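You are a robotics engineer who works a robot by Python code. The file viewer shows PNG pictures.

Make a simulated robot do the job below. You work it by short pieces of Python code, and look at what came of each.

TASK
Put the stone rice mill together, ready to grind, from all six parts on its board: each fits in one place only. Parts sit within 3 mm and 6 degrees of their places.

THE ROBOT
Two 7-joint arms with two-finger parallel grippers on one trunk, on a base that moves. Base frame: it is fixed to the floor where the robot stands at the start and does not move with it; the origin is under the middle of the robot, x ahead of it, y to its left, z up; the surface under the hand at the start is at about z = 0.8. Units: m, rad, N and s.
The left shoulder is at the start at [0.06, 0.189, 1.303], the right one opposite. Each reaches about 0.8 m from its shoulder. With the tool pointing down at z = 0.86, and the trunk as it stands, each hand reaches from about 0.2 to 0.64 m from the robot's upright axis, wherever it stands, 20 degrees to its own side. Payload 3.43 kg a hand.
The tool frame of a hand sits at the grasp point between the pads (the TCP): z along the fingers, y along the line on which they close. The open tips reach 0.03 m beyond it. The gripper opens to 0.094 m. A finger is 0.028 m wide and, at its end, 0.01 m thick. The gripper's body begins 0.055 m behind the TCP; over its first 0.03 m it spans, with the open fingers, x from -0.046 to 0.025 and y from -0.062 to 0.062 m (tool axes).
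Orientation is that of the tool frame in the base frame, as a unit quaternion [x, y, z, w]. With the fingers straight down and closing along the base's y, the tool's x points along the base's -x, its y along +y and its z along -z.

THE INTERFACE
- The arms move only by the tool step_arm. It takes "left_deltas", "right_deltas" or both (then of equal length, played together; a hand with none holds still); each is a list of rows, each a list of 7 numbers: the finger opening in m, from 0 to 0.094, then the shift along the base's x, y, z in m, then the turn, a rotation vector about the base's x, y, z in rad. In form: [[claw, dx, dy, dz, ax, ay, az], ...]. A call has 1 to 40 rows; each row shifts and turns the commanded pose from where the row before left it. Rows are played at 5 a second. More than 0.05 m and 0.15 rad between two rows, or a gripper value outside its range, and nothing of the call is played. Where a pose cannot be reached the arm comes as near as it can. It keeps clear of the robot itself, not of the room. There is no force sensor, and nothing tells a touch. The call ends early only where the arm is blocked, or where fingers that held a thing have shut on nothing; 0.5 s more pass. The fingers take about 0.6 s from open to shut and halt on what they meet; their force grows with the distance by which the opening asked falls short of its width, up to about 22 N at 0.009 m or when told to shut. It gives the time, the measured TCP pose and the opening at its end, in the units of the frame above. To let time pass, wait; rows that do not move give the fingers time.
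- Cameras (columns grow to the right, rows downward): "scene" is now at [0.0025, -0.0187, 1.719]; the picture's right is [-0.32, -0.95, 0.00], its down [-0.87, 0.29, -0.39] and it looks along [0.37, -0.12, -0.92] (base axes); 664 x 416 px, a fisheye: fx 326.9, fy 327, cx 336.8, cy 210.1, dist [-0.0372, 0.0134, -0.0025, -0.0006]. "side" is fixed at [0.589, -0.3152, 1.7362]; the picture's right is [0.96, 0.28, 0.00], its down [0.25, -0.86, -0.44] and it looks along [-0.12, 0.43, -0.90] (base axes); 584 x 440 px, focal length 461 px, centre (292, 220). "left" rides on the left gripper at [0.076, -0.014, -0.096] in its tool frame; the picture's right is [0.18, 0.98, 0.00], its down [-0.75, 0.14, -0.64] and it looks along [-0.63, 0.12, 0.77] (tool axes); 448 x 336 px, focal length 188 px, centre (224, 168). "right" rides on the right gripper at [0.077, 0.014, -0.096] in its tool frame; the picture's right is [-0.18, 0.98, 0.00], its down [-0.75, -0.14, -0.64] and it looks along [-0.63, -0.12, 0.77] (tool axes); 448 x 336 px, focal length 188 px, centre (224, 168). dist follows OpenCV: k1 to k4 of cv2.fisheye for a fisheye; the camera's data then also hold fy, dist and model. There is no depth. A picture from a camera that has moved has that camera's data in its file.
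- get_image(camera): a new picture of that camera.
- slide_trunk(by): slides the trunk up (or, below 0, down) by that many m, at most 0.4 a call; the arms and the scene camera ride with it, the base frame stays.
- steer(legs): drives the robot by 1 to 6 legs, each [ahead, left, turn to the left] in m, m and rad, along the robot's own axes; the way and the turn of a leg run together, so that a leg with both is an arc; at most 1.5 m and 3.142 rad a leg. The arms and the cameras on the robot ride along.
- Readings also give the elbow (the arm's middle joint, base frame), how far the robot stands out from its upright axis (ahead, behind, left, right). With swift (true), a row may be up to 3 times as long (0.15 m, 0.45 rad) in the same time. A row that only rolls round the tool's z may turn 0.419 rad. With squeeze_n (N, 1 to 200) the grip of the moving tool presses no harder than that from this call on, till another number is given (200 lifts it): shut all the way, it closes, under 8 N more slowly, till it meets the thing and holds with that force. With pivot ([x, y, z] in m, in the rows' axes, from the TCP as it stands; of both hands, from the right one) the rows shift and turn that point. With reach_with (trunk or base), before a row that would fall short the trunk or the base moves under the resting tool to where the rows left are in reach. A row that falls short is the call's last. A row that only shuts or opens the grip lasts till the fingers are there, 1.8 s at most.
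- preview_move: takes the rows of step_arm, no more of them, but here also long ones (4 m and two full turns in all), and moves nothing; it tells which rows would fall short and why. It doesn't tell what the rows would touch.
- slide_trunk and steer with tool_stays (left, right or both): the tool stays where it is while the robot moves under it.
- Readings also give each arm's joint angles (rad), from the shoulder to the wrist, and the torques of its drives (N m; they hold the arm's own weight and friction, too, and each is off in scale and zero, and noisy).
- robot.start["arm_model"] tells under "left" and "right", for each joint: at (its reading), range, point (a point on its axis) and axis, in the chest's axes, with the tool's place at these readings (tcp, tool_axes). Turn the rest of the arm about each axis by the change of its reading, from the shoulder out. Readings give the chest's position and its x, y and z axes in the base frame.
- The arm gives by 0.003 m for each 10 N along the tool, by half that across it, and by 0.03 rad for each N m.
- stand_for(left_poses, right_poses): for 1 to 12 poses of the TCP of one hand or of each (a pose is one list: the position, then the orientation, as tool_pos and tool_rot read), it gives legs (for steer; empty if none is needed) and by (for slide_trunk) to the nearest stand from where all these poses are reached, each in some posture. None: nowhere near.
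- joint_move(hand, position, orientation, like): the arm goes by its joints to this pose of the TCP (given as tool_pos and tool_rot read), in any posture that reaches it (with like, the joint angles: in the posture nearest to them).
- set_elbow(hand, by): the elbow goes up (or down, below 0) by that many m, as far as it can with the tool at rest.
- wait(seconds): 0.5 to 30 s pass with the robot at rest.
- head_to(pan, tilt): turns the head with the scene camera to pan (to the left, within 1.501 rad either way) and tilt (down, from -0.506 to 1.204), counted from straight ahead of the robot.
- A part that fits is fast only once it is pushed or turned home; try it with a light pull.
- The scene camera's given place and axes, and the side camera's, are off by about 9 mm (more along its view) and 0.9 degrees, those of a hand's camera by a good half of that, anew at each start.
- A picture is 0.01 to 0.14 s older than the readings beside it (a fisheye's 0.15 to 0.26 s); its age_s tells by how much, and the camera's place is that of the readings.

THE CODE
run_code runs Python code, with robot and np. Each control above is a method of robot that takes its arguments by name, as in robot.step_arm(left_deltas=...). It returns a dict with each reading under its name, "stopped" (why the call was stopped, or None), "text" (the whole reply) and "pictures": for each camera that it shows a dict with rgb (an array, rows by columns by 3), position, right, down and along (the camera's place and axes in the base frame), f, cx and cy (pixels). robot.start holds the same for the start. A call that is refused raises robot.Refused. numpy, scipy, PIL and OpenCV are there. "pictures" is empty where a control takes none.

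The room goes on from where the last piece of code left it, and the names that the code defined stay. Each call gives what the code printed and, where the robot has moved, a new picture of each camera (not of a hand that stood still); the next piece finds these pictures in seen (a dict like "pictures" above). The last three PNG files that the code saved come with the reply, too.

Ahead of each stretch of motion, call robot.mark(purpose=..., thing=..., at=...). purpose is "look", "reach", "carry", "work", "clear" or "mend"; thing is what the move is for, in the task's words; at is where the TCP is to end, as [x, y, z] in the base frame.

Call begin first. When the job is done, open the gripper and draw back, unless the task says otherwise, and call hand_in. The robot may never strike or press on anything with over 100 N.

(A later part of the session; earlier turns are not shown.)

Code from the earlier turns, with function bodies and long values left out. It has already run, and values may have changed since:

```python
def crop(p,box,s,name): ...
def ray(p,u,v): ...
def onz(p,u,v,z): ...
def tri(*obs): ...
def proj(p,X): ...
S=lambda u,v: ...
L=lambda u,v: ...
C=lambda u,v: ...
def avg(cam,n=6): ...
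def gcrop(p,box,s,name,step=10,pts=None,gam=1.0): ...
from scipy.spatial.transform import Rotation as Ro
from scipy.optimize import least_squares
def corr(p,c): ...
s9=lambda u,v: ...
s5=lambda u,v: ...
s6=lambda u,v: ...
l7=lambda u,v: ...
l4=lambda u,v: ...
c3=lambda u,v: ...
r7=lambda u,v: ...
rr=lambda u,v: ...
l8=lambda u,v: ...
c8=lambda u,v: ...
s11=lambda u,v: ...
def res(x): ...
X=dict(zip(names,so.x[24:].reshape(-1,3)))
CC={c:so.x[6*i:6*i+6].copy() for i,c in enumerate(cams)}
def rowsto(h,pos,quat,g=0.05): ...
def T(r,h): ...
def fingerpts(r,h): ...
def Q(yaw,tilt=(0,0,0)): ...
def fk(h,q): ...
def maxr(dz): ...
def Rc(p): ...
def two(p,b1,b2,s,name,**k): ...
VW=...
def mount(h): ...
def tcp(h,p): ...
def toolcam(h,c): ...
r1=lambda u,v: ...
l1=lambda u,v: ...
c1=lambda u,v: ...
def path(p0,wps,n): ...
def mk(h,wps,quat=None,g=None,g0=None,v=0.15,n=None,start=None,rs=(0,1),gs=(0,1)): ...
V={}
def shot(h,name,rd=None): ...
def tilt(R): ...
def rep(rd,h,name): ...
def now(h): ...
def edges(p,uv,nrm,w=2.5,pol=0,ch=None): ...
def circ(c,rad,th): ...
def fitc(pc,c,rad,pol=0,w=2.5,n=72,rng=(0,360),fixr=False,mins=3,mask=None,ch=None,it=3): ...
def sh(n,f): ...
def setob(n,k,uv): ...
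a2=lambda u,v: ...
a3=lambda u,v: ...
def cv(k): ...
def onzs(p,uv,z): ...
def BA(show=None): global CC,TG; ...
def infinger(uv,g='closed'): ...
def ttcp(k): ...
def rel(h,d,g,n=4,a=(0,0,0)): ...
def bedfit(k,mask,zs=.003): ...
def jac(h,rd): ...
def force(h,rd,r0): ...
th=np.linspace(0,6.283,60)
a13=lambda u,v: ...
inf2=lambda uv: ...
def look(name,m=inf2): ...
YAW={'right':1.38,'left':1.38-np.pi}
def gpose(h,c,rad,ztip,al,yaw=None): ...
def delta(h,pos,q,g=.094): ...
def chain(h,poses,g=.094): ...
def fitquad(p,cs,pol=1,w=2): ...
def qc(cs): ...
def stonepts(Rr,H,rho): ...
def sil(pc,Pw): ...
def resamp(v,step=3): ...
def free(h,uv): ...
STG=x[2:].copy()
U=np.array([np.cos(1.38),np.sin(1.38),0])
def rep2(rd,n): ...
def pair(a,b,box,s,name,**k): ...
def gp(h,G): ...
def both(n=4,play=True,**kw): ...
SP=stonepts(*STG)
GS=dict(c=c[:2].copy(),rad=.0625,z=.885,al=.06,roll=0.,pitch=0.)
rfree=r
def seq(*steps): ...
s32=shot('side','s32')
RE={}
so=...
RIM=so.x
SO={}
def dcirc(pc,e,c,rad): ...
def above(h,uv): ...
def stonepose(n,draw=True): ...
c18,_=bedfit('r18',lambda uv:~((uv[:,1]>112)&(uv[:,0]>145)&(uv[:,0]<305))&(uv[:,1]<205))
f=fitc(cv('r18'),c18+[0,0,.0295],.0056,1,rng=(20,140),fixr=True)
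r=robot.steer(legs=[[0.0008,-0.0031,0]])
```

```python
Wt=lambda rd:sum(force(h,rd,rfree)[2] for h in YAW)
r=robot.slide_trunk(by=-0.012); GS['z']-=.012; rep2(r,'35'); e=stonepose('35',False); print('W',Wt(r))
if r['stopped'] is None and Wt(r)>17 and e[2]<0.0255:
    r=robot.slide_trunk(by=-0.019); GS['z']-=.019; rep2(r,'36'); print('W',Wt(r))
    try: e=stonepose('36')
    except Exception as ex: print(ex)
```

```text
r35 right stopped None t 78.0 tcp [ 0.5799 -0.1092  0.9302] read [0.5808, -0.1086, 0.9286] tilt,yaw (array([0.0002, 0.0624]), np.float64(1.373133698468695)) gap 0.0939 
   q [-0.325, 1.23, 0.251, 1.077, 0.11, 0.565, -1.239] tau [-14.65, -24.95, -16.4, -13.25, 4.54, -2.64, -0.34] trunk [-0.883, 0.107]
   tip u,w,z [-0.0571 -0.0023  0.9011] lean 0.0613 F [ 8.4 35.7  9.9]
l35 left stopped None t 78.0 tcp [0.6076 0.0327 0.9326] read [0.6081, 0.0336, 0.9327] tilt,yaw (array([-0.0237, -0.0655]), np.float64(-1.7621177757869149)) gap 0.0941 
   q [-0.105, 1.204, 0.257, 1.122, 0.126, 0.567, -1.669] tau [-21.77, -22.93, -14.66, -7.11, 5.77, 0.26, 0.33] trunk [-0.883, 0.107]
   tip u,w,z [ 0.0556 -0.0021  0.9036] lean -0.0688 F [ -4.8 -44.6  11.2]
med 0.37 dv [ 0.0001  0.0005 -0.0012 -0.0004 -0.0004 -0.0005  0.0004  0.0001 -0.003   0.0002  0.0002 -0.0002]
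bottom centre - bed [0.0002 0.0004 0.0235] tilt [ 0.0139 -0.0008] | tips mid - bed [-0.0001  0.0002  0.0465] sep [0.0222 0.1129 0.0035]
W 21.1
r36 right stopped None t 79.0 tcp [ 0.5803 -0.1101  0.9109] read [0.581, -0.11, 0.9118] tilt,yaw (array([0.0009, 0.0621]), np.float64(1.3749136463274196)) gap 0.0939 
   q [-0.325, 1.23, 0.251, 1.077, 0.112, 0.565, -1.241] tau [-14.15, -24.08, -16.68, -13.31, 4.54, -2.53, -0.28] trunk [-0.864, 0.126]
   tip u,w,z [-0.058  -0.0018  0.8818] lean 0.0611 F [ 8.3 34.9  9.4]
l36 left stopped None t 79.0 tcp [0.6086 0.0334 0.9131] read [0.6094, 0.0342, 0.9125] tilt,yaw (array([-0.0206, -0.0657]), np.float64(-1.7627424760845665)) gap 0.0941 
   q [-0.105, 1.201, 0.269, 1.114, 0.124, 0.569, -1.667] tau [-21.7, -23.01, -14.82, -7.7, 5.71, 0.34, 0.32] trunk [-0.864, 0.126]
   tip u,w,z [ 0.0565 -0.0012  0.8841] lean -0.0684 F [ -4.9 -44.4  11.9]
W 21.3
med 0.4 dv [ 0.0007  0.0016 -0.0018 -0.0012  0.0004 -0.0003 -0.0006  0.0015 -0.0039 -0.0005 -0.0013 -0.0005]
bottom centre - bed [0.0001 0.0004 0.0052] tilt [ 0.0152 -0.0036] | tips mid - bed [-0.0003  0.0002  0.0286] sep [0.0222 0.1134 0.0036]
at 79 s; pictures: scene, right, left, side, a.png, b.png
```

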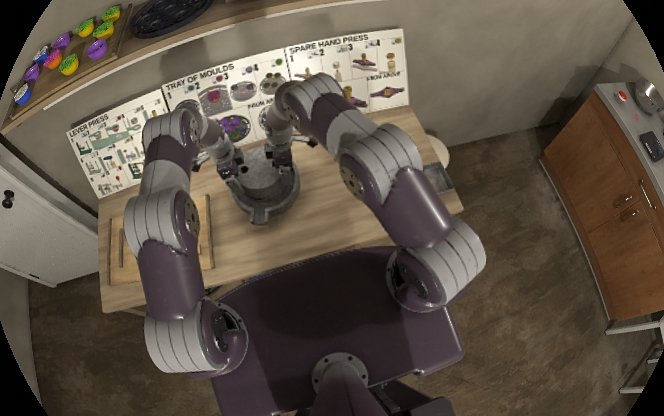

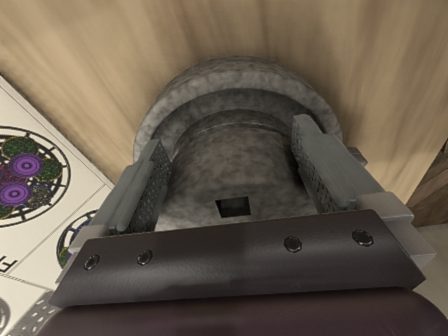

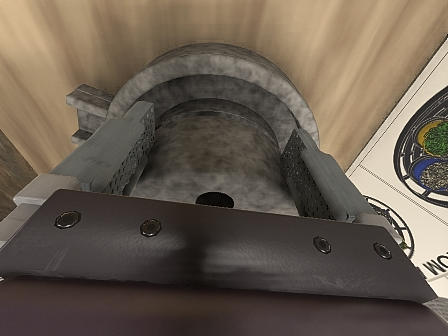

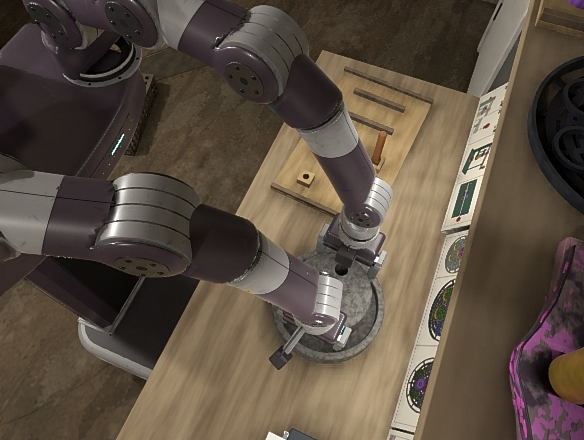

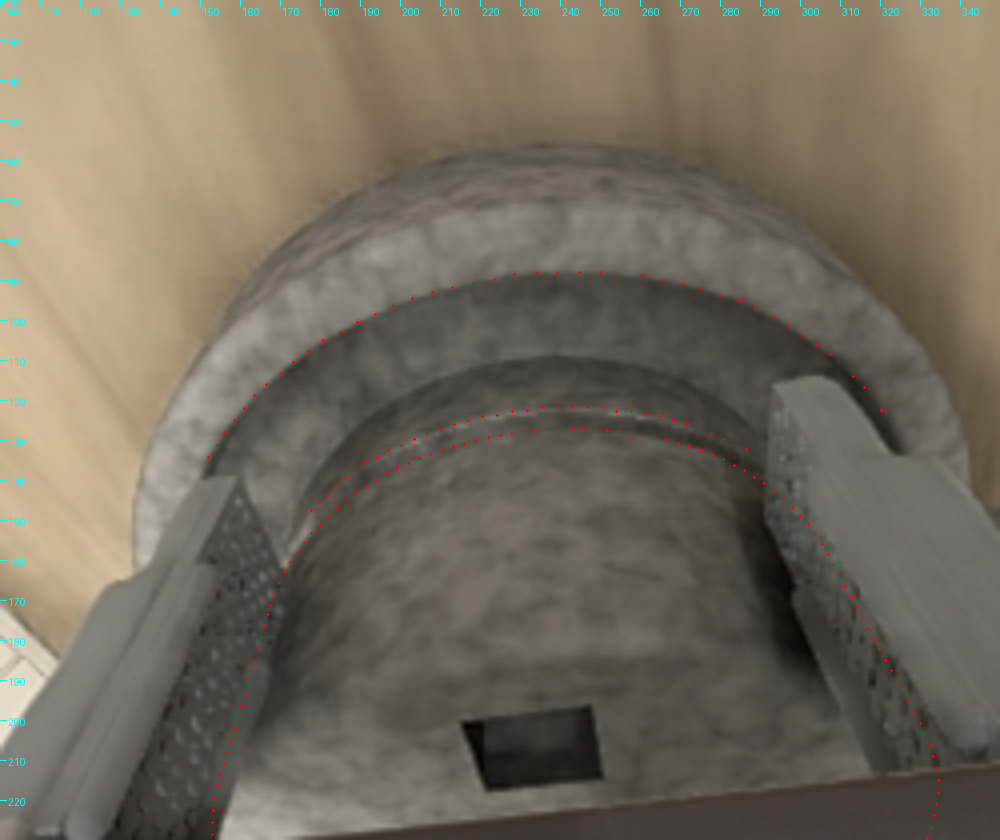

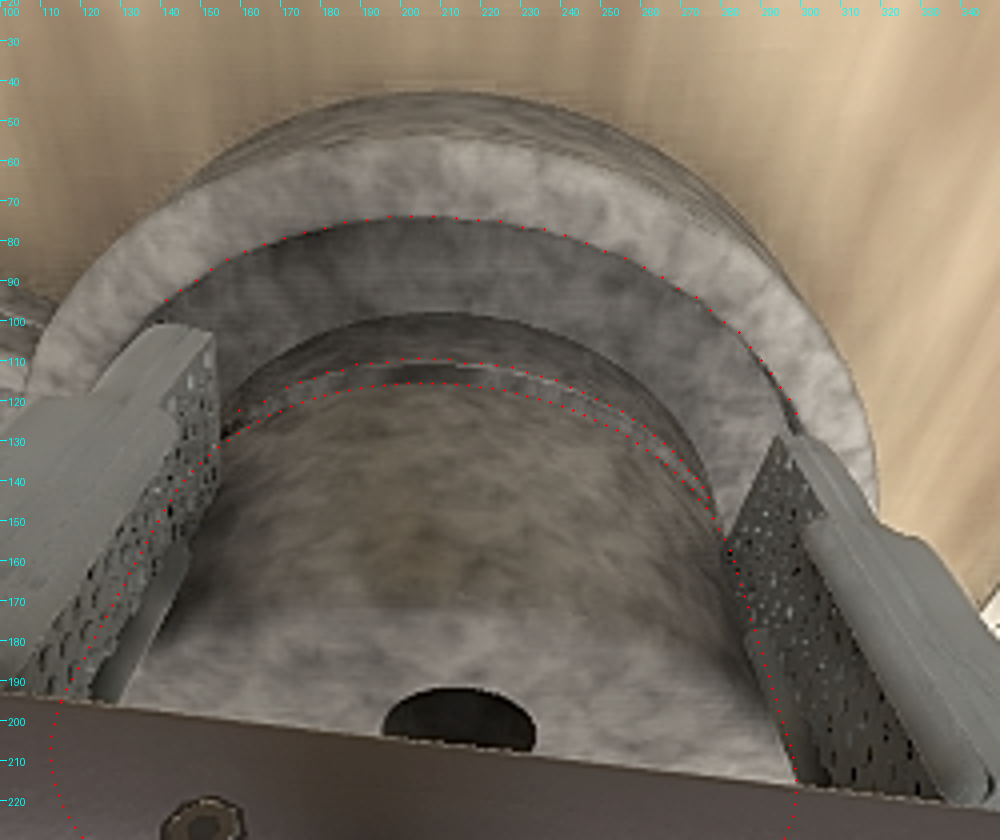

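```python
r=robot.slide_trunk(by=-0.011); GS['z']-=.011; rep2(r,'37'); print('W',Wt(r))
try: e=stonepose('37')
except Exception as ex: print(ex)
```

```text
r37 right stopped None t 79.8 tcp [ 0.5812 -0.1099  0.906 ] read [0.5815, -0.1099, 0.9064] tilt,yaw (array([0.0064, 0.0658]), np.float64(1.3725167652519399)) gap 0.0939 
   q [-0.321, 1.223, 0.253, 1.072, 0.113, 0.572, -1.246] tau [-14.87, -19.4, -13.6, -11.83, 4.76, -2.97, -0.34] trunk [-0.853, 0.137]
   tip u,w,z [-0.0574 -0.0008  0.8769] lean 0.0658 F [10.5 37.  -2.1]
l37 left stopped None t 79.8 tcp [0.6094 0.0342 0.9081] read [0.6083, 0.0344, 0.908] tilt,yaw (array([-0.0176, -0.0673]), np.float64(-1.7640366626437771)) gap 0.0941 
   q [-0.103, 1.197, 0.264, 1.108, 0.127, 0.578, -1.67] tau [-23.71, -17.57, -11.08, -5.72, 6.05, 0.17, 0.33] trunk [-0.853, 0.137]
   tip u,w,z [ 0.0574 -0.0005  0.8792] lean -0.0695 F [ -4.6 -48.1  -0.4]
W -2.5
operands could not be broadcast together with shapes (0,) (2,)
at 80 s; pictures: scene, right, left, side
```

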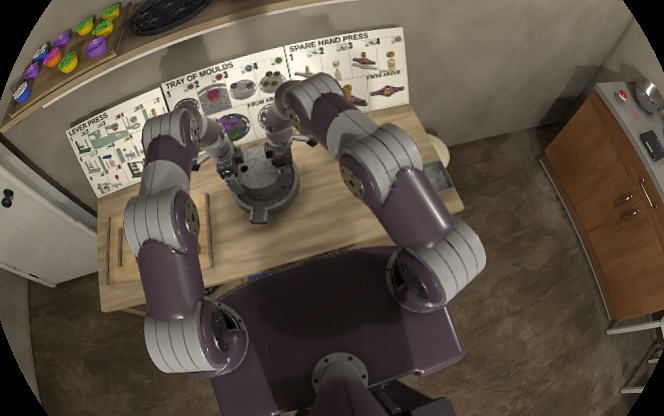

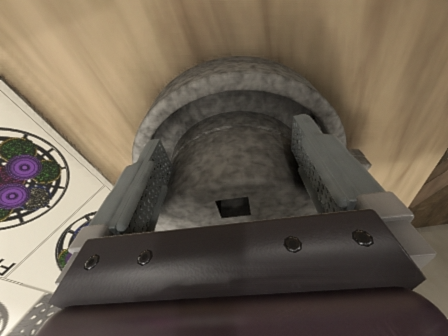

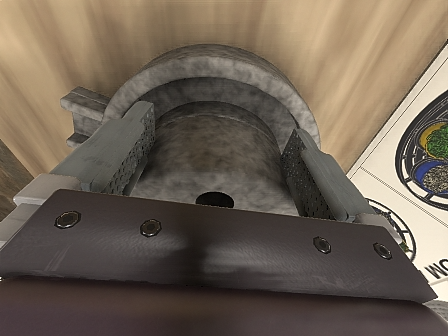

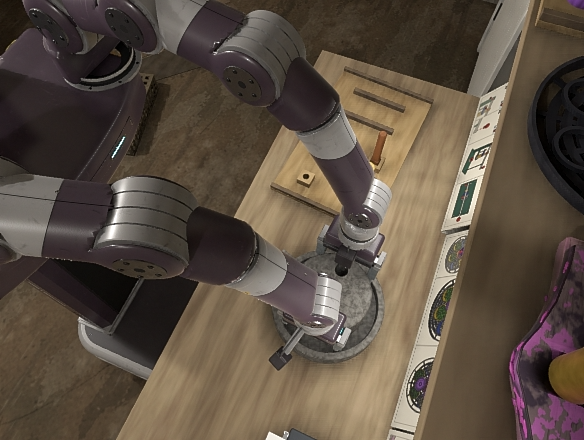

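```python
robot.mark(purpose="clear",thing="runner stone",at=[0.611,0.048,0.905])
GS['c']=X['hole'][:2].copy()
r=seq((5,dict(rad=.070,al=.06,roll=0.))); rep2(r,'38')
robot.mark(purpose="reach",thing="handle of the rice mill",at=[0.6137,0.330,0.895])
YL=1.38-np.pi
rowsL=mk('left',[[0.612,0.09,0.93],[0.613,0.22,0.972],[0.6137,0.330,0.968]],Q(YL),g=.05,g0=.094,n=12,gs=(.3,1))
rowsR=mk('right',[[0.565,-0.15,0.935],[0.47,-0.23,1.05]],Q(0.9),g=.094,n=12,rs=(.25,1))
print(robot.preview_move(left_deltas=rowsL,right_deltas=rowsR)['text'])
r=robot.step_arm(left_deltas=rowsL,right_deltas=rowsR); rep(r,'left','l39'); rep(r,'right','r39'); s39=shot('side','s39')
VW['l39']=('left',V['l39']); pc=cv('l39')
gcrop(pc,(160,50,300,190),7,'a.png',pts=np.vstack([proj(pc,circ(X['handletop'],.007,th)),proj(pc,circ(X['sleevetop'],.0094,th))]),gam=.8)
gcrop(s39,(270,220,400,370),7,'b.png',gam=.8,pts=resamp(sil(corr(s39,CC['side']),SP+X['hole']+[0,0,.0635])[0])[0])
gcrop(V['r39'],(160,100,310,230),6,'c.png',gam=.8,pts=resamp(sil(corr(V['r39'],CC['right']),SP+X['hole']+[0,0,.0635])[0])[0])
```

```text
r38 right stopped None t 81.2 tcp [ 0.5815 -0.1221  0.9085] read [0.5827, -0.1224, 0.9067] tilt,yaw (array([0.0105, 0.0634]), np.float64(1.3842036554785655)) gap 0.0939 
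   q [-0.298, 1.204, 0.264, 1.087, 0.112, 0.564, -1.278] tau [-0.32, -13.82, -7.03, -3.35, -0.24, -0.01, 0.06] trunk [-0.853, 0.137]
   tip u,w,z [-0.0692  0.0039  0.8795] lean 0.0642 F [ 0.1 -0.4 -0.1]
l38 left stopped None t 81.2 tcp [0.6124 0.0461 0.9085] read [0.6132, 0.0463, 0.9105] tilt,yaw (array([-0.0138, -0.0579]), np.float64(-1.755334258985692)) gap 0.094 
   q [-0.08, 1.192, 0.267, 1.11, 0.108, 0.578, -1.672] tau [-1.7, -16.6, -8.9, -3.68, -0.09, 0.01, 0.12] trunk [-0.853, 0.137]
   tip u,w,z [0.0701 0.0025 0.8794] lean -0.0595 F [0.4 0.4 0.2]
every row is in reach
l39 left stopped None t 84.7 tcp [0.6133 0.33   0.9684] read [0.614, 0.331, 0.9673] tilt,yaw (array([ 0.0019, -0.003 ]), np.float64(-1.7594211077059492)) gap 0.0518 
   q [0.471, 1.117, 0.222, 1.075, 0.005, 0.726, -2.138] tau [-2.34, -16.87, -9.64, -4.37, -0.12, 0.04, 0.19] trunk [-0.853, 0.137]
r39 right stopped None t 84.7 tcp [ 0.47   -0.2292  1.0503] read [0.469, -0.2293, 1.0505] tilt,yaw (array([-0.0019, -0.0068]), np.float64(0.9026787771048368)) gap 0.0939 
   q [-0.108, 0.501, 0.436, 1.773, -0.016, 0.431, -0.878] tau [-0.57, -10.14, -6.3, -2.82, -0.24, -0.01, 0.11] trunk [-0.853, 0.137]
at 85 s; pictures: scene, right, left, side, a.png, b.png, c.png
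```

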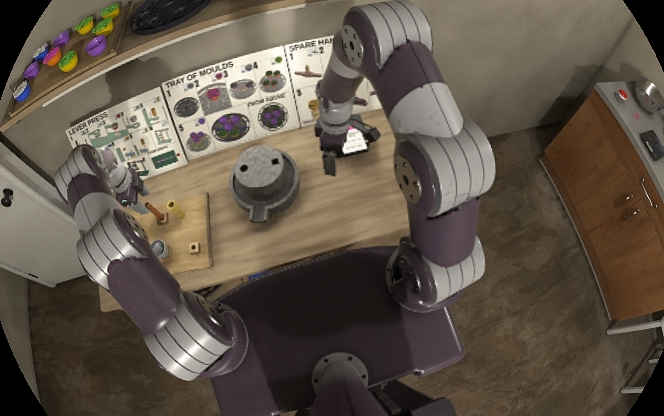

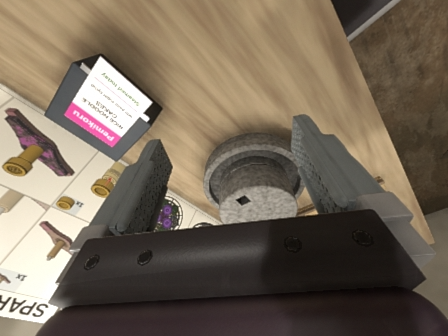

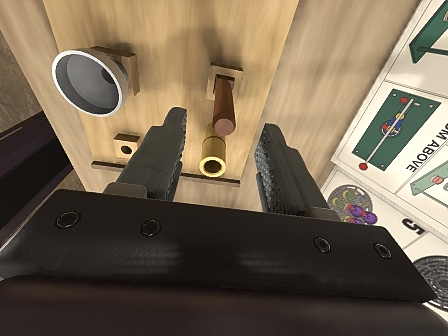

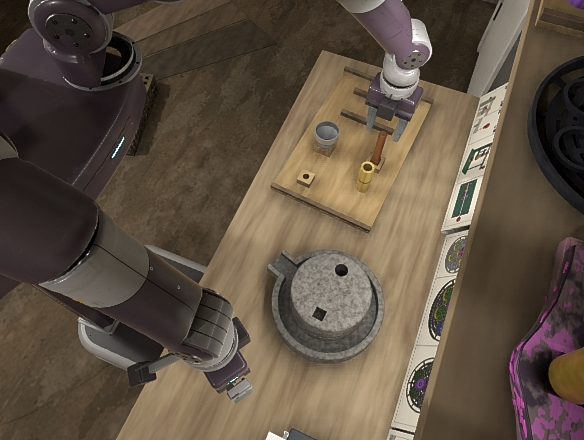

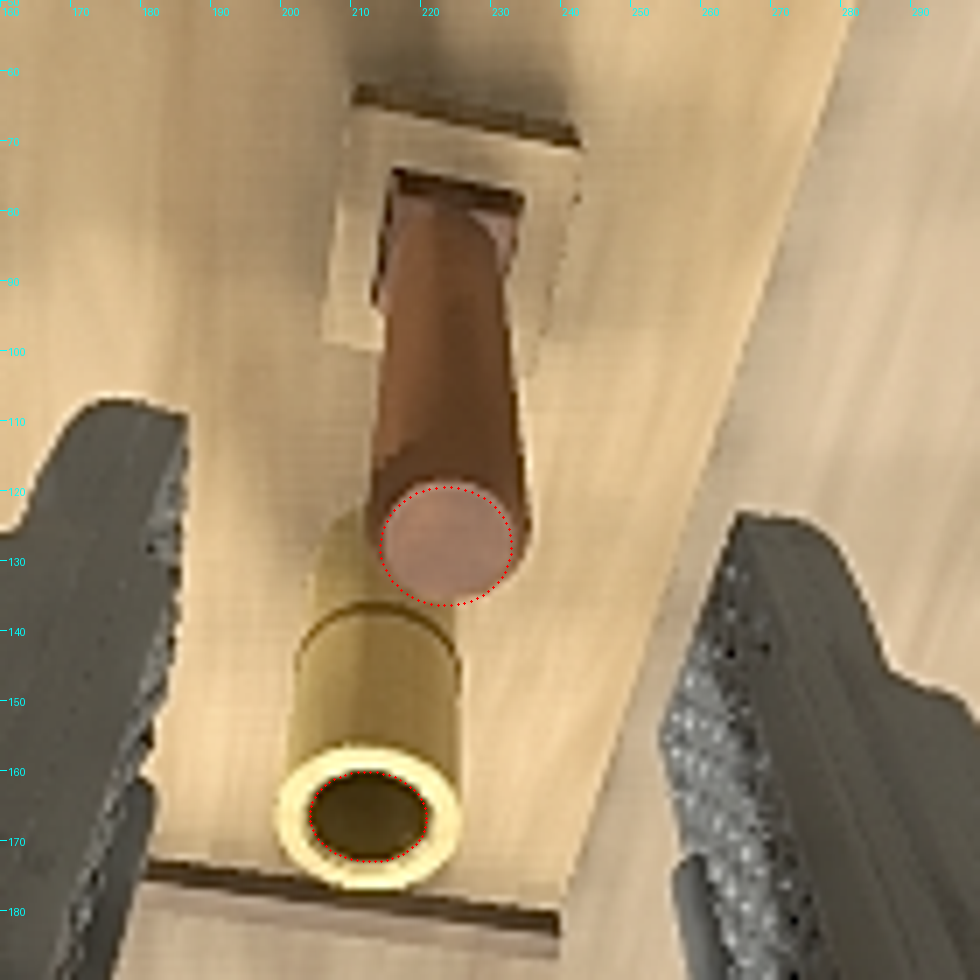

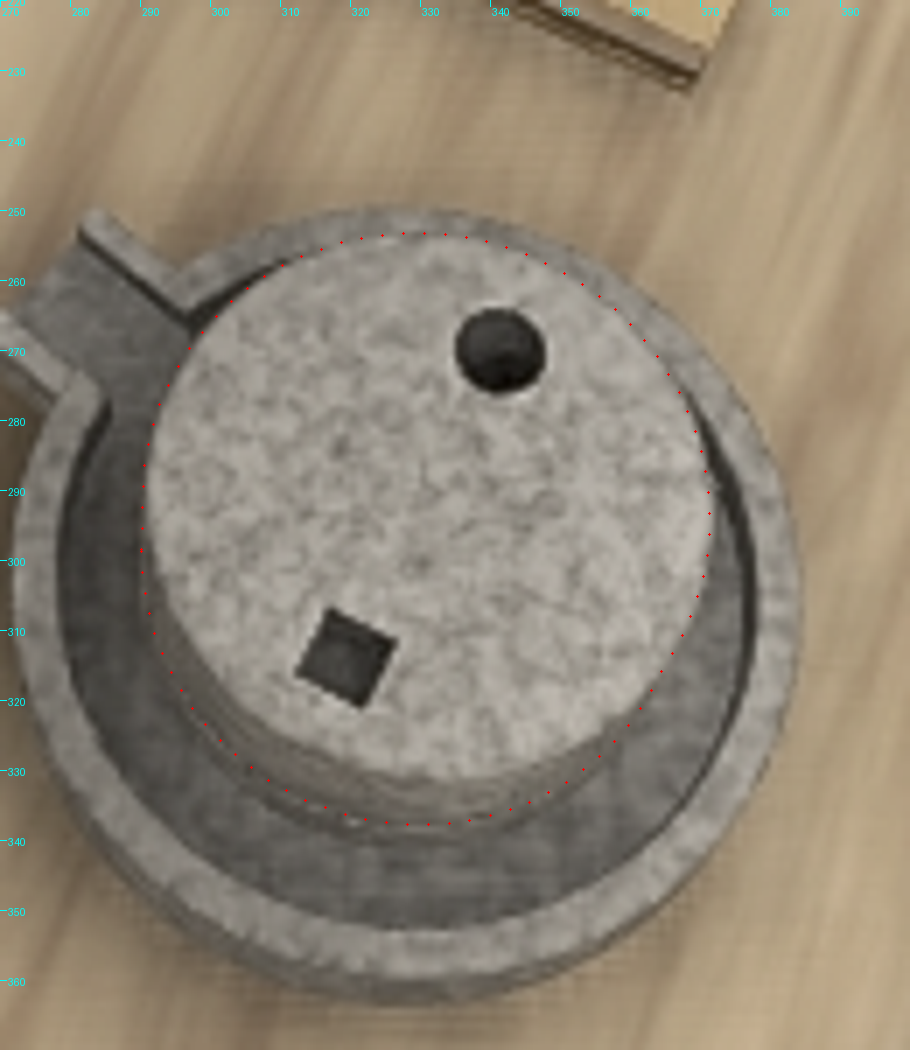

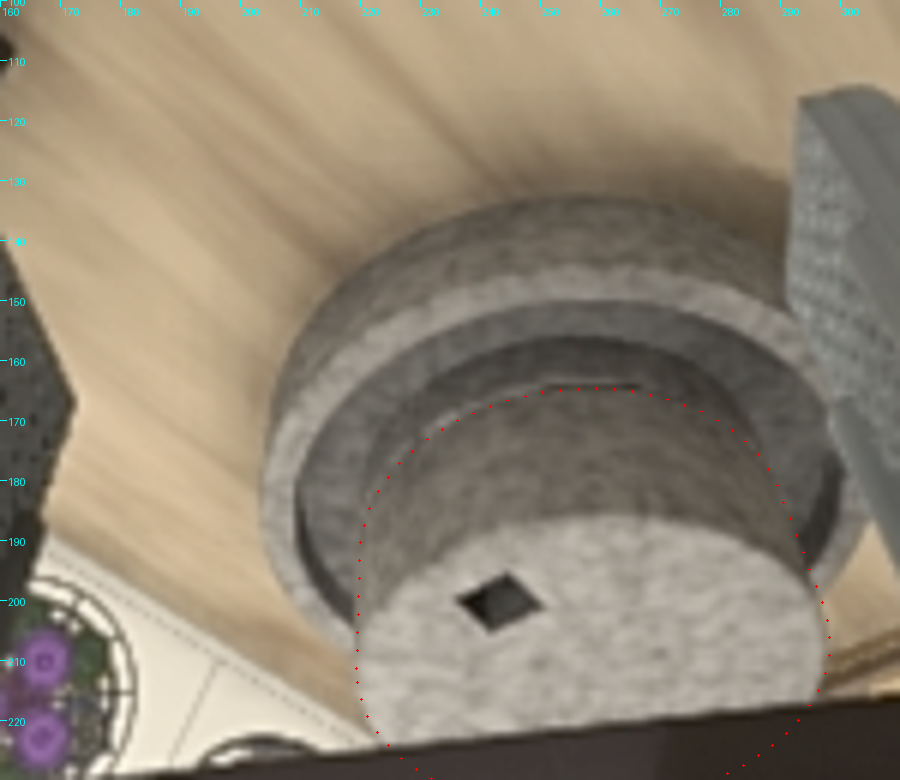

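```python
VW['s39']=('side',s39); VW['r39']=('right',V['r39'])
cs=fitquad(s39,np.array([[330,607],[399,639],[362,708],[295,676]])/7+[270,220],w=1.5); cs2=fitquad(V['r39'],np.array([[455,602],[508,571],[544,604],[491,635]])/6+[160,100],w=1.5)
print(tri((cv('s39'),*qc(cs)),(cv('r39'),*qc(cs2))))
ZT=0.921
for k,c_ in(('s39',cs),('r39',cs2)):
    sq=np.array([onz(cv(k),*u,ZT) for u in c_]); print(sq.mean(0),[round(float(np.arctan2(*(sq[i]-sq[i-1])[[1,0]])%(np.pi/2)),3) for i in range(4)])
f=fitc(cv('s39'),onz(cv('s39'),341.4,270,ZT),.0123,1); sh('feed',f); FEED=f['c']; SOCK=onz(cv('s39'),*qc(cs),ZT); print(np.arctan2(*(FEED-SOCK)[[1,0]]),np.linalg.norm(FEED-SOCK))
pc=cv('l39'); f=fitc(pc,X['handletop'],.007,-1,ch=[0,0,1],rng=(0,160)); sh('htop',f); f=fitc(pc,X['sleevetop'],.0094,1); sh('stop',f);f=fitc(pc,X['hopper'],.0262,1); sh('hop',f)
def box(c,a,z,yaw=1.38):
    u=np.array([np.cos(yaw),np.sin(yaw),0]); w=np.cross(u,[0,0,1]); t=np.linspace(-1,1,9)[:,None]
    return np.vstack([np.r_[c[:2],z]+a*v for v in(u+t*w,-u+t*w,w+t*u,-w+t*u)])
Pw=np.vstack([box(X['handletop'],.0095,.83),circ(X['handletop'],.007,th)])
gcrop(V['r27'],(40,20,170,130),7,'a.png',gam=.6,pts=proj(corr(V['r27'],CC['right']),Pw))
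gcrop(V['l39'],(200,55,250,105),16,'b.png',gam=.6,pts=proj(pc,Pw))
gcrop(V['r2'],(290,165,345,220),14,'c.png',gam=.6,pts=proj(cv('r2'),Pw))
```

```text
(array([ 0.5849, -0.0869,  0.9199]), [0.0005, 0.0005])
[ 0.5848 -0.087   0.921 ] [1.366, 1.39, 1.388, 1.344]
[ 0.5842 -0.0882  0.921 ] [1.353, 1.392, 1.379, 1.366]
feed [0.6026 0.0053 0.921 ] r 0.01223 uv [341.45 270.2 ] n 72 rms 3e-05
1.3781029675571739 0.09390204096685917
htop [0.614  0.3307 0.93  ] r 0.0071 uv [224.1  127.59] n 72 rms 0.0001
stop [0.601  0.2625 0.8932] r 0.00971 uv [212.62 166.75] n 65 rms 0.00023
hop [0.4901 0.3443 0.8765] r 0.02623 uv [88.5  87.27] n 72 rms 0.00015
at 85 s; pictures: a.png, b.png, c.png
```

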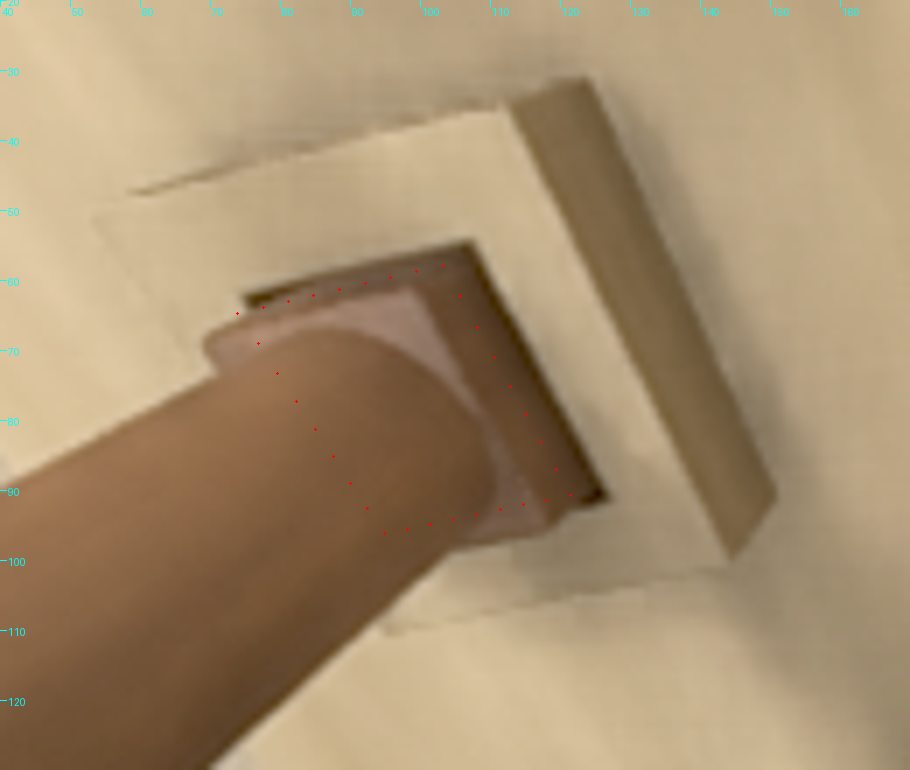

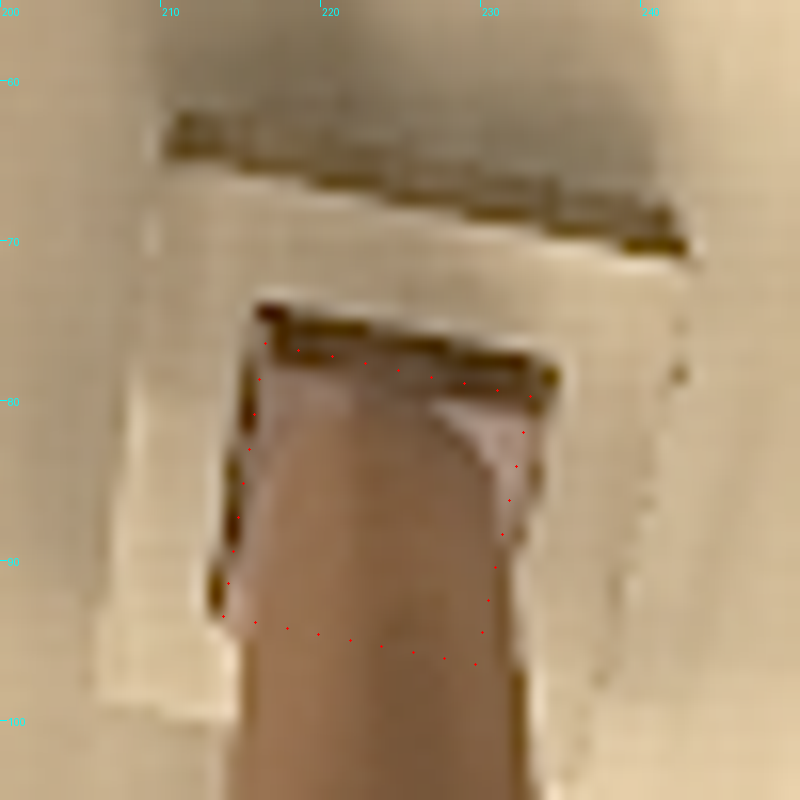

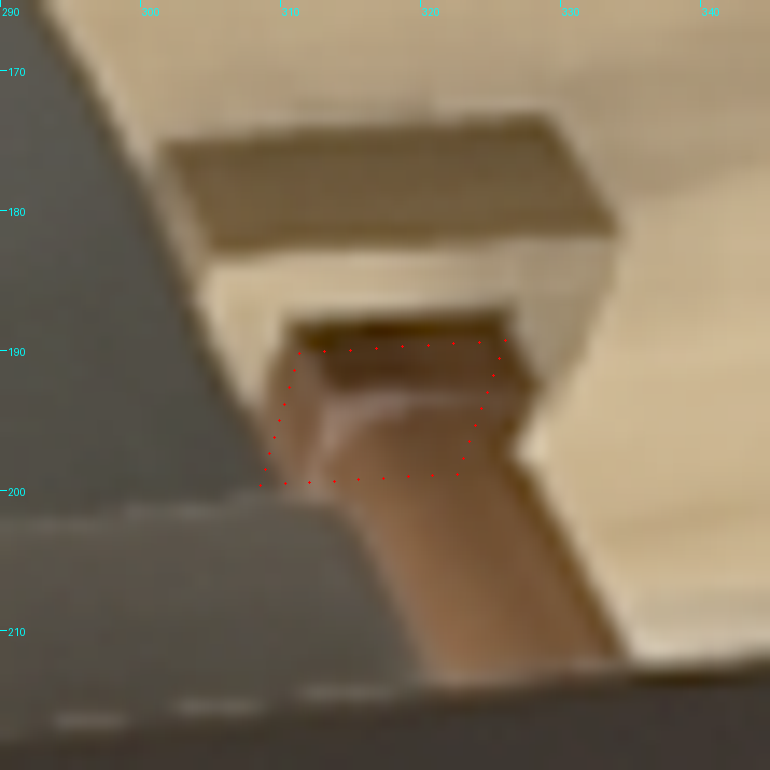

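```python
t,R=ttcp('l39')
rows=rel('left',np.array([.6139,.3305,.895])-t,.04,6,(.002,.001,-.002))+[[0,0,0,0,0,0,0]]
for i,g in enumerate(np.linspace(.05,.036,6)): rows[i][0]=float(g)
r=robot.step_arm(left_deltas=rows); p=rep(r,'left','l40'); VW['l40']=('left',p); pc=cv('l40')
HT=np.array([.6139,.3305,.93]); Pw=np.vstack([box(HT,.0095,.836),circ(HT,.007,th)])
gcrop(p,(170,60,280,200),7,'a.png',gam=.7,pts=proj(pc,Pw))
```

```text
l40 left stopped None t 86.8 tcp [0.6138 0.3309 0.8949] read [0.6146, 0.3304, 0.8944] tilt,yaw (array([ 0.0034, -0.0021]), np.float64(-1.7666684485250257)) gap 0.0174 
   q [0.469, 1.332, 0.208, 0.918, 0.003, 0.681, -2.143] tau [-2.21, -17.09, -9.48, -4.26, -0.16, 0.05, 0.17] trunk [-0.853, 0.137]
at 87 s; pictures: scene, left, side, a.png
```

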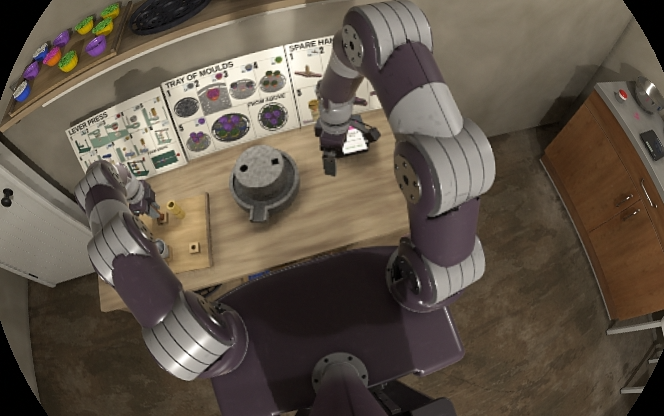

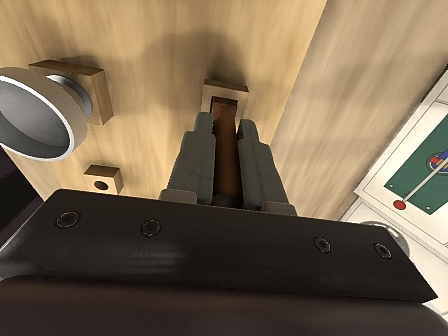

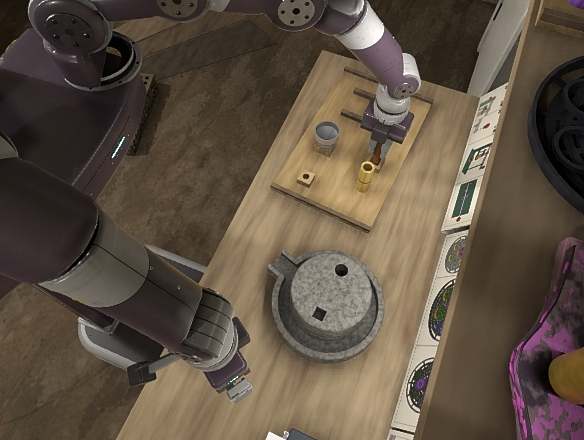

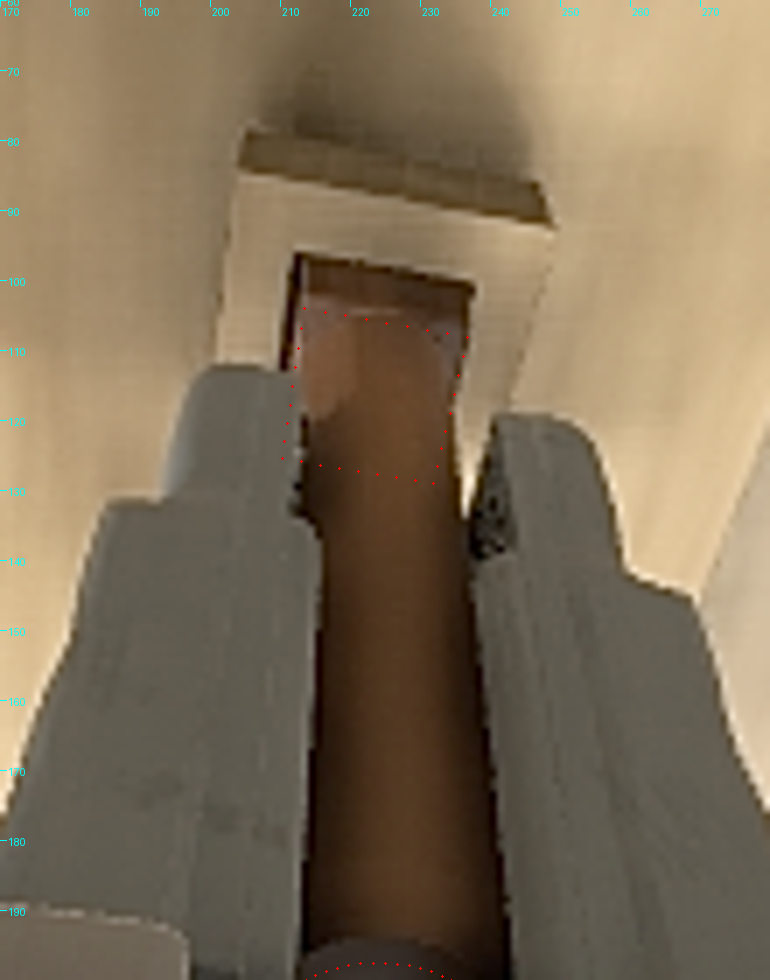

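```python
robot.mark(purpose="carry",thing="handle into the runner stone's square socket",at=[0.5847,-0.0875,0.98])
rows=mk('left',[[0.6138,0.3309,0.93],[0.6138,0.3309,0.965],[0.611,0.30,1.01],[0.60,0.13,1.048],[0.5845,-0.0885,1.04]],None,g=0,v=0.17)
r=robot.step_arm(left_deltas=rows); p=rep(r,'left','l41'); VW['l41']=('left',p); rfree=r; shot('right','r41'); c41=shot('scene','c41')
pc=cv('l41'); t,R=ttcp('l41'); hb=t+R@[.001,0,.086]
Pw=np.vstack([box(SOCK,.0102,ZT),circ(FEED,.0123,th),box(hb,.0095,hb[2])])
gcrop(p,(170,0,280,130),8,'a.png',gam=.7,pts=proj(pc,Pw))
gcrop(V['r41'],(215,175,285,230),12,'b.png',gam=.7,pts=proj(cv('r39'),Pw))
```

```text
Traceback (most recent call last):
  File "code52", line 4, in <module>
    r=robot.step_arm(left_deltas=rows); p=rep(r,'left','l41'); VW['l41']=('left',p); rfree=r; shot('right','r41'); c41=shot('scene','c41')
Refused: row 8 steps farther than a row can; nothing moved
at 87 s; pictures: scene, side
```

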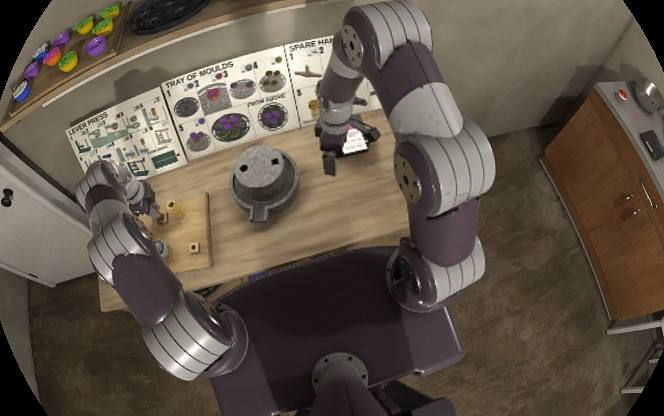

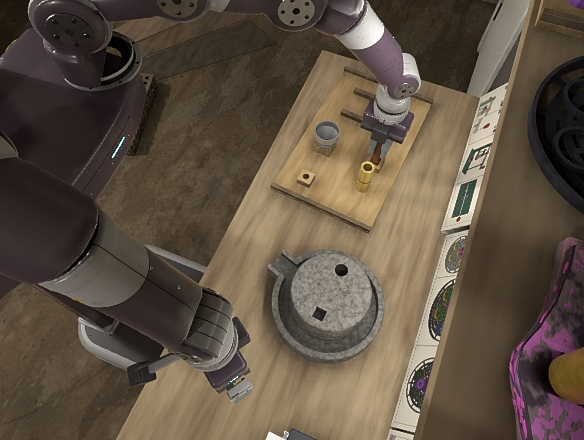

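```python
rows=mk('left',[[0.6138,0.3309,0.93],[0.6138,0.3309,0.965],[0.611,0.30,1.01],[0.60,0.13,1.048],[0.5845,-0.0885,1.04]],None,g=0,v=0.145)
r=robot.step_arm(left_deltas=rows); p=rep(r,'left','l41'); VW['l41']=('left',p); rfree=r; shot('right','r41'); c41=shot('scene','c41')
pc=cv('l41'); t,R=ttcp('l41'); hb=t+R@[.001,0,.086]
Pw=np.vstack([box(SOCK,.0102,ZT),circ(FEED,.0123,th),box(hb,.0095,hb[2])])
gcrop(p,(170,0,280,130),8,'a.png',gam=.7,pts=proj(pc,Pw))
gcrop(V['r41'],(215,175,285,230),12,'b.png',gam=.7,pts=proj(cv('r39'),Pw))
```

```text
l41 left stopped None t 91.4 tcp [ 0.5861 -0.089   1.039 ] read [0.5863, -0.0896, 1.0404] tilt,yaw (array([0.0012, 0.0055]), np.float64(-1.7667958533342643)) gap 0.0174 
   q [-0.382, 0.918, 0.246, 1.173, -0.005, 0.805, -1.283] tau [-1.9, -16.33, -9.99, -4.63, -0.2, 0.16, 0.17] trunk [-0.853, 0.137]
at 91 s; pictures: scene, left, side, a.png, b.png
```

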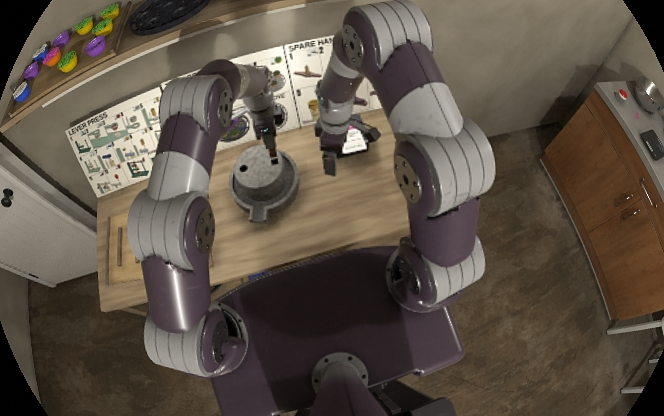

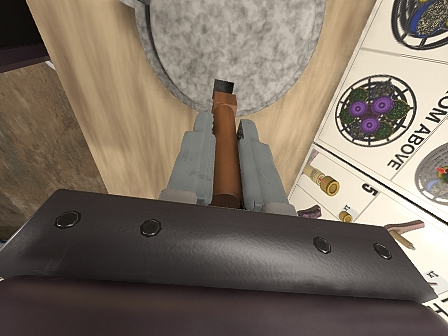

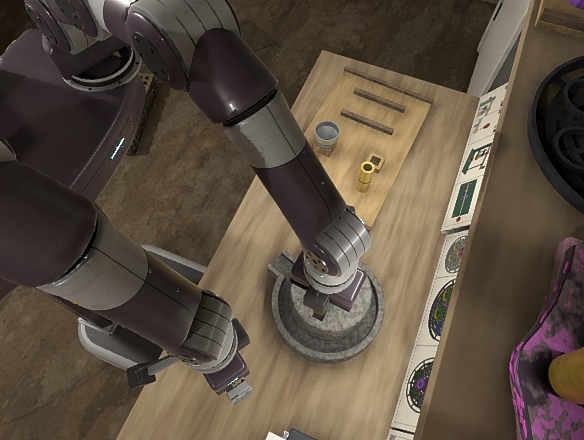

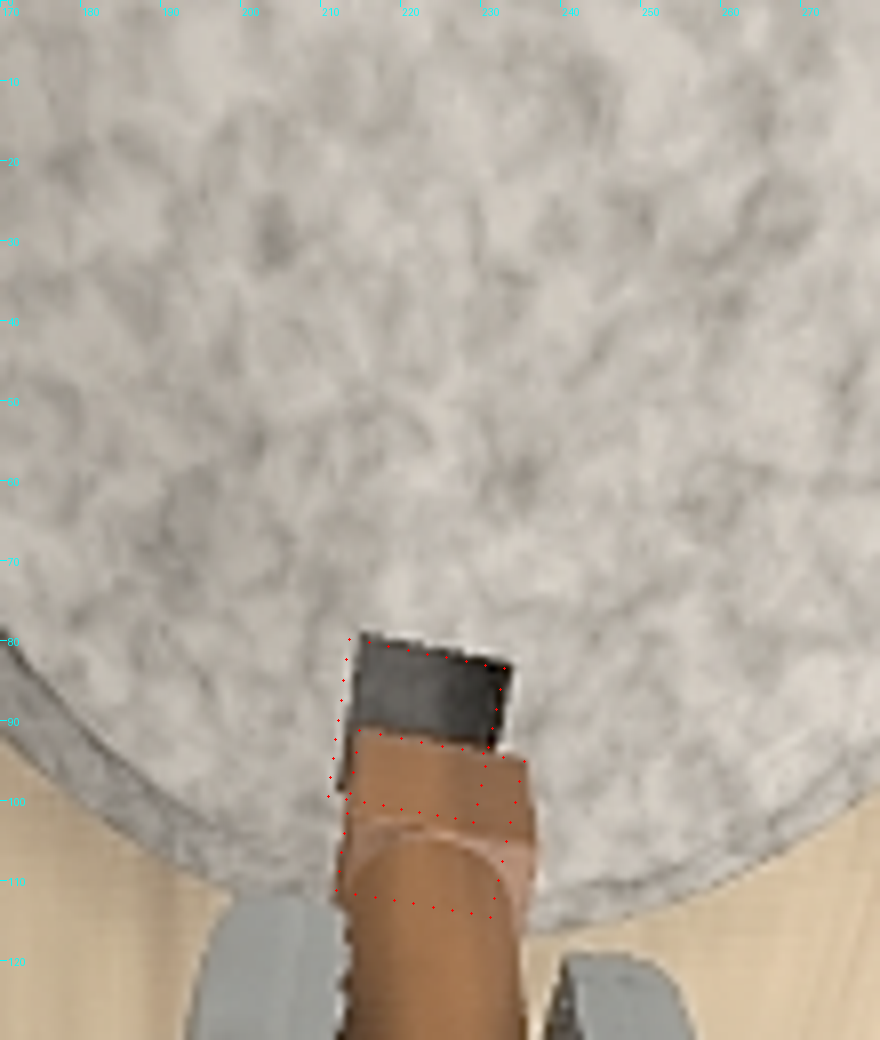

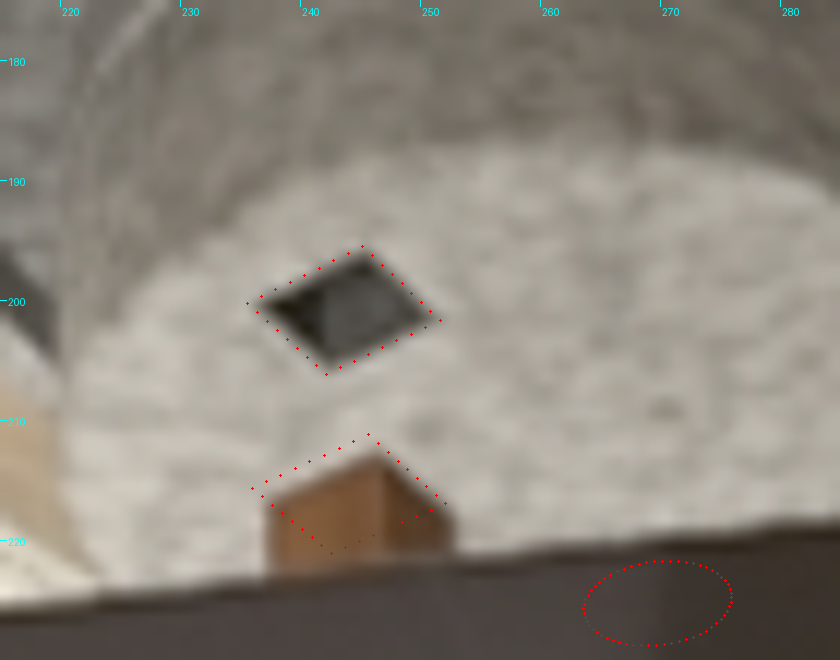

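```python
aL=lambda u,v:np.array([170+u/8,v/8]); aR=lambda u,v:np.array([215+u/12,175+v/12])
def cor(c,a,su,sw,yaw):
    u=np.array([np.cos(yaw),np.sin(yaw),0]); return c+a*(su*u+sw*np.cross(u,[0,0,1]))
pl=cv('l41'); pr=cv('r39')
obsS=[(0,(1,-1),aL(358,632)),(0,(1,1),aL(515,665)),(0,(-1,-1),aL(335,793)),(1,(-1,1),cs2[0]),(1,(-1,-1),cs2[1]),(1,(1,-1),cs2[2]),(1,(1,1),cs2[3])]
obsT=[(0,(1,-1),aL(351,725)),(0,(1,1),aL(526,758)),(1,(-1,1),aR(266,504)),(1,(-1,-1),aR(378,455)),(1,(1,-1),aR(455,518))]
def rs(x):
    cs_=[dict(pl,position=pl['position']+x[:3]),dict(pr,position=pr['position']+x[3:6])]; o=[x[:6]/.001]
    for i,s_,uv in obsS: o.append((proj(cs_[i],cor(SOCK,x[11],*s_,x[9]))[0]-uv)/.25)
    for i,s_,uv in obsT: o.append((proj(cs_[i],cor(SOCK+x[6:9],x[12],*s_,x[10]))[0]-uv)/.25)
    return np.concatenate(o)
so=least_squares(rs,np.r_[np.zeros(8),.033,1.38,1.38,.0102,.0095],x_scale=.001); print(so.x,so.fun.round(1))
pl2=dict(pl,position=pl['position']+so.x[:3]); zb=SOCK[2]+so.x[8]
print('tenon top near edge',(onz(pl2,*aL(349,818),zb+.026)+onz(pl2,*aL(538,843),zb+.026))/2-U*so.x[12]-SOCK)
print('handle top near edge',onz(pl2,170+385/7,60+936/7,zb+.120)-U*.0071-SOCK)
```

```text
[-0.0011 -0.0008 -0.0009 -0.0004  0.0004  0.0011  0.0003  0.0004  0.036   1.3715  1.3819  0.0102  0.0096] [-1.1 -0.8 -0.9 -0.4  0.4  1.1  0.2  0.9 -0.7 -0.   0.  -1.  -1.8 -0.1  0.6 -0.5  0.8  0.2  0.1  0.7  1.2  0.5 -1.  -0.4 -1.2  0.4  0.7 -1.2  1.1
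  0.8]
tenon top near edge [0.0005 0.0003 0.062 ]
handle top near edge [-0.0003  0.0028  0.156 ]
at 91 s; pictures: none, as the robot has not moved
```

```python
r=robot.step_arm(left_deltas=rel('left',[-.0003,-.0004,-.031],0,4,(0,0,-.007))); p=rep(r,'left','l42'); rfree=r; shot('right','r42')
gcrop(p,(200,75,250,125),16,'a.png',gam=.7); gcrop(V['r42'],(225,185,265,225),20,'b.png',gam=.7,pts=cs2)
```

```text
l42 left stopped None t 92.6 tcp [ 0.5871 -0.0894  1.0095] read [0.5858, -0.0889, 1.0109] tilt,yaw (array([-0.0011,  0.0052]), np.float64(-1.7746986418276647)) gap 0.0174 
   q [-0.382, 0.984, 0.258, 1.136, -0.007, 0.764, -1.29] tau [-2.25, -16.18, -10.01, -4.5, -0.14, -0.01, 0.18] trunk [-0.853, 0.137]
at 93 s; pictures: scene, left, side, a.png, b.png
```

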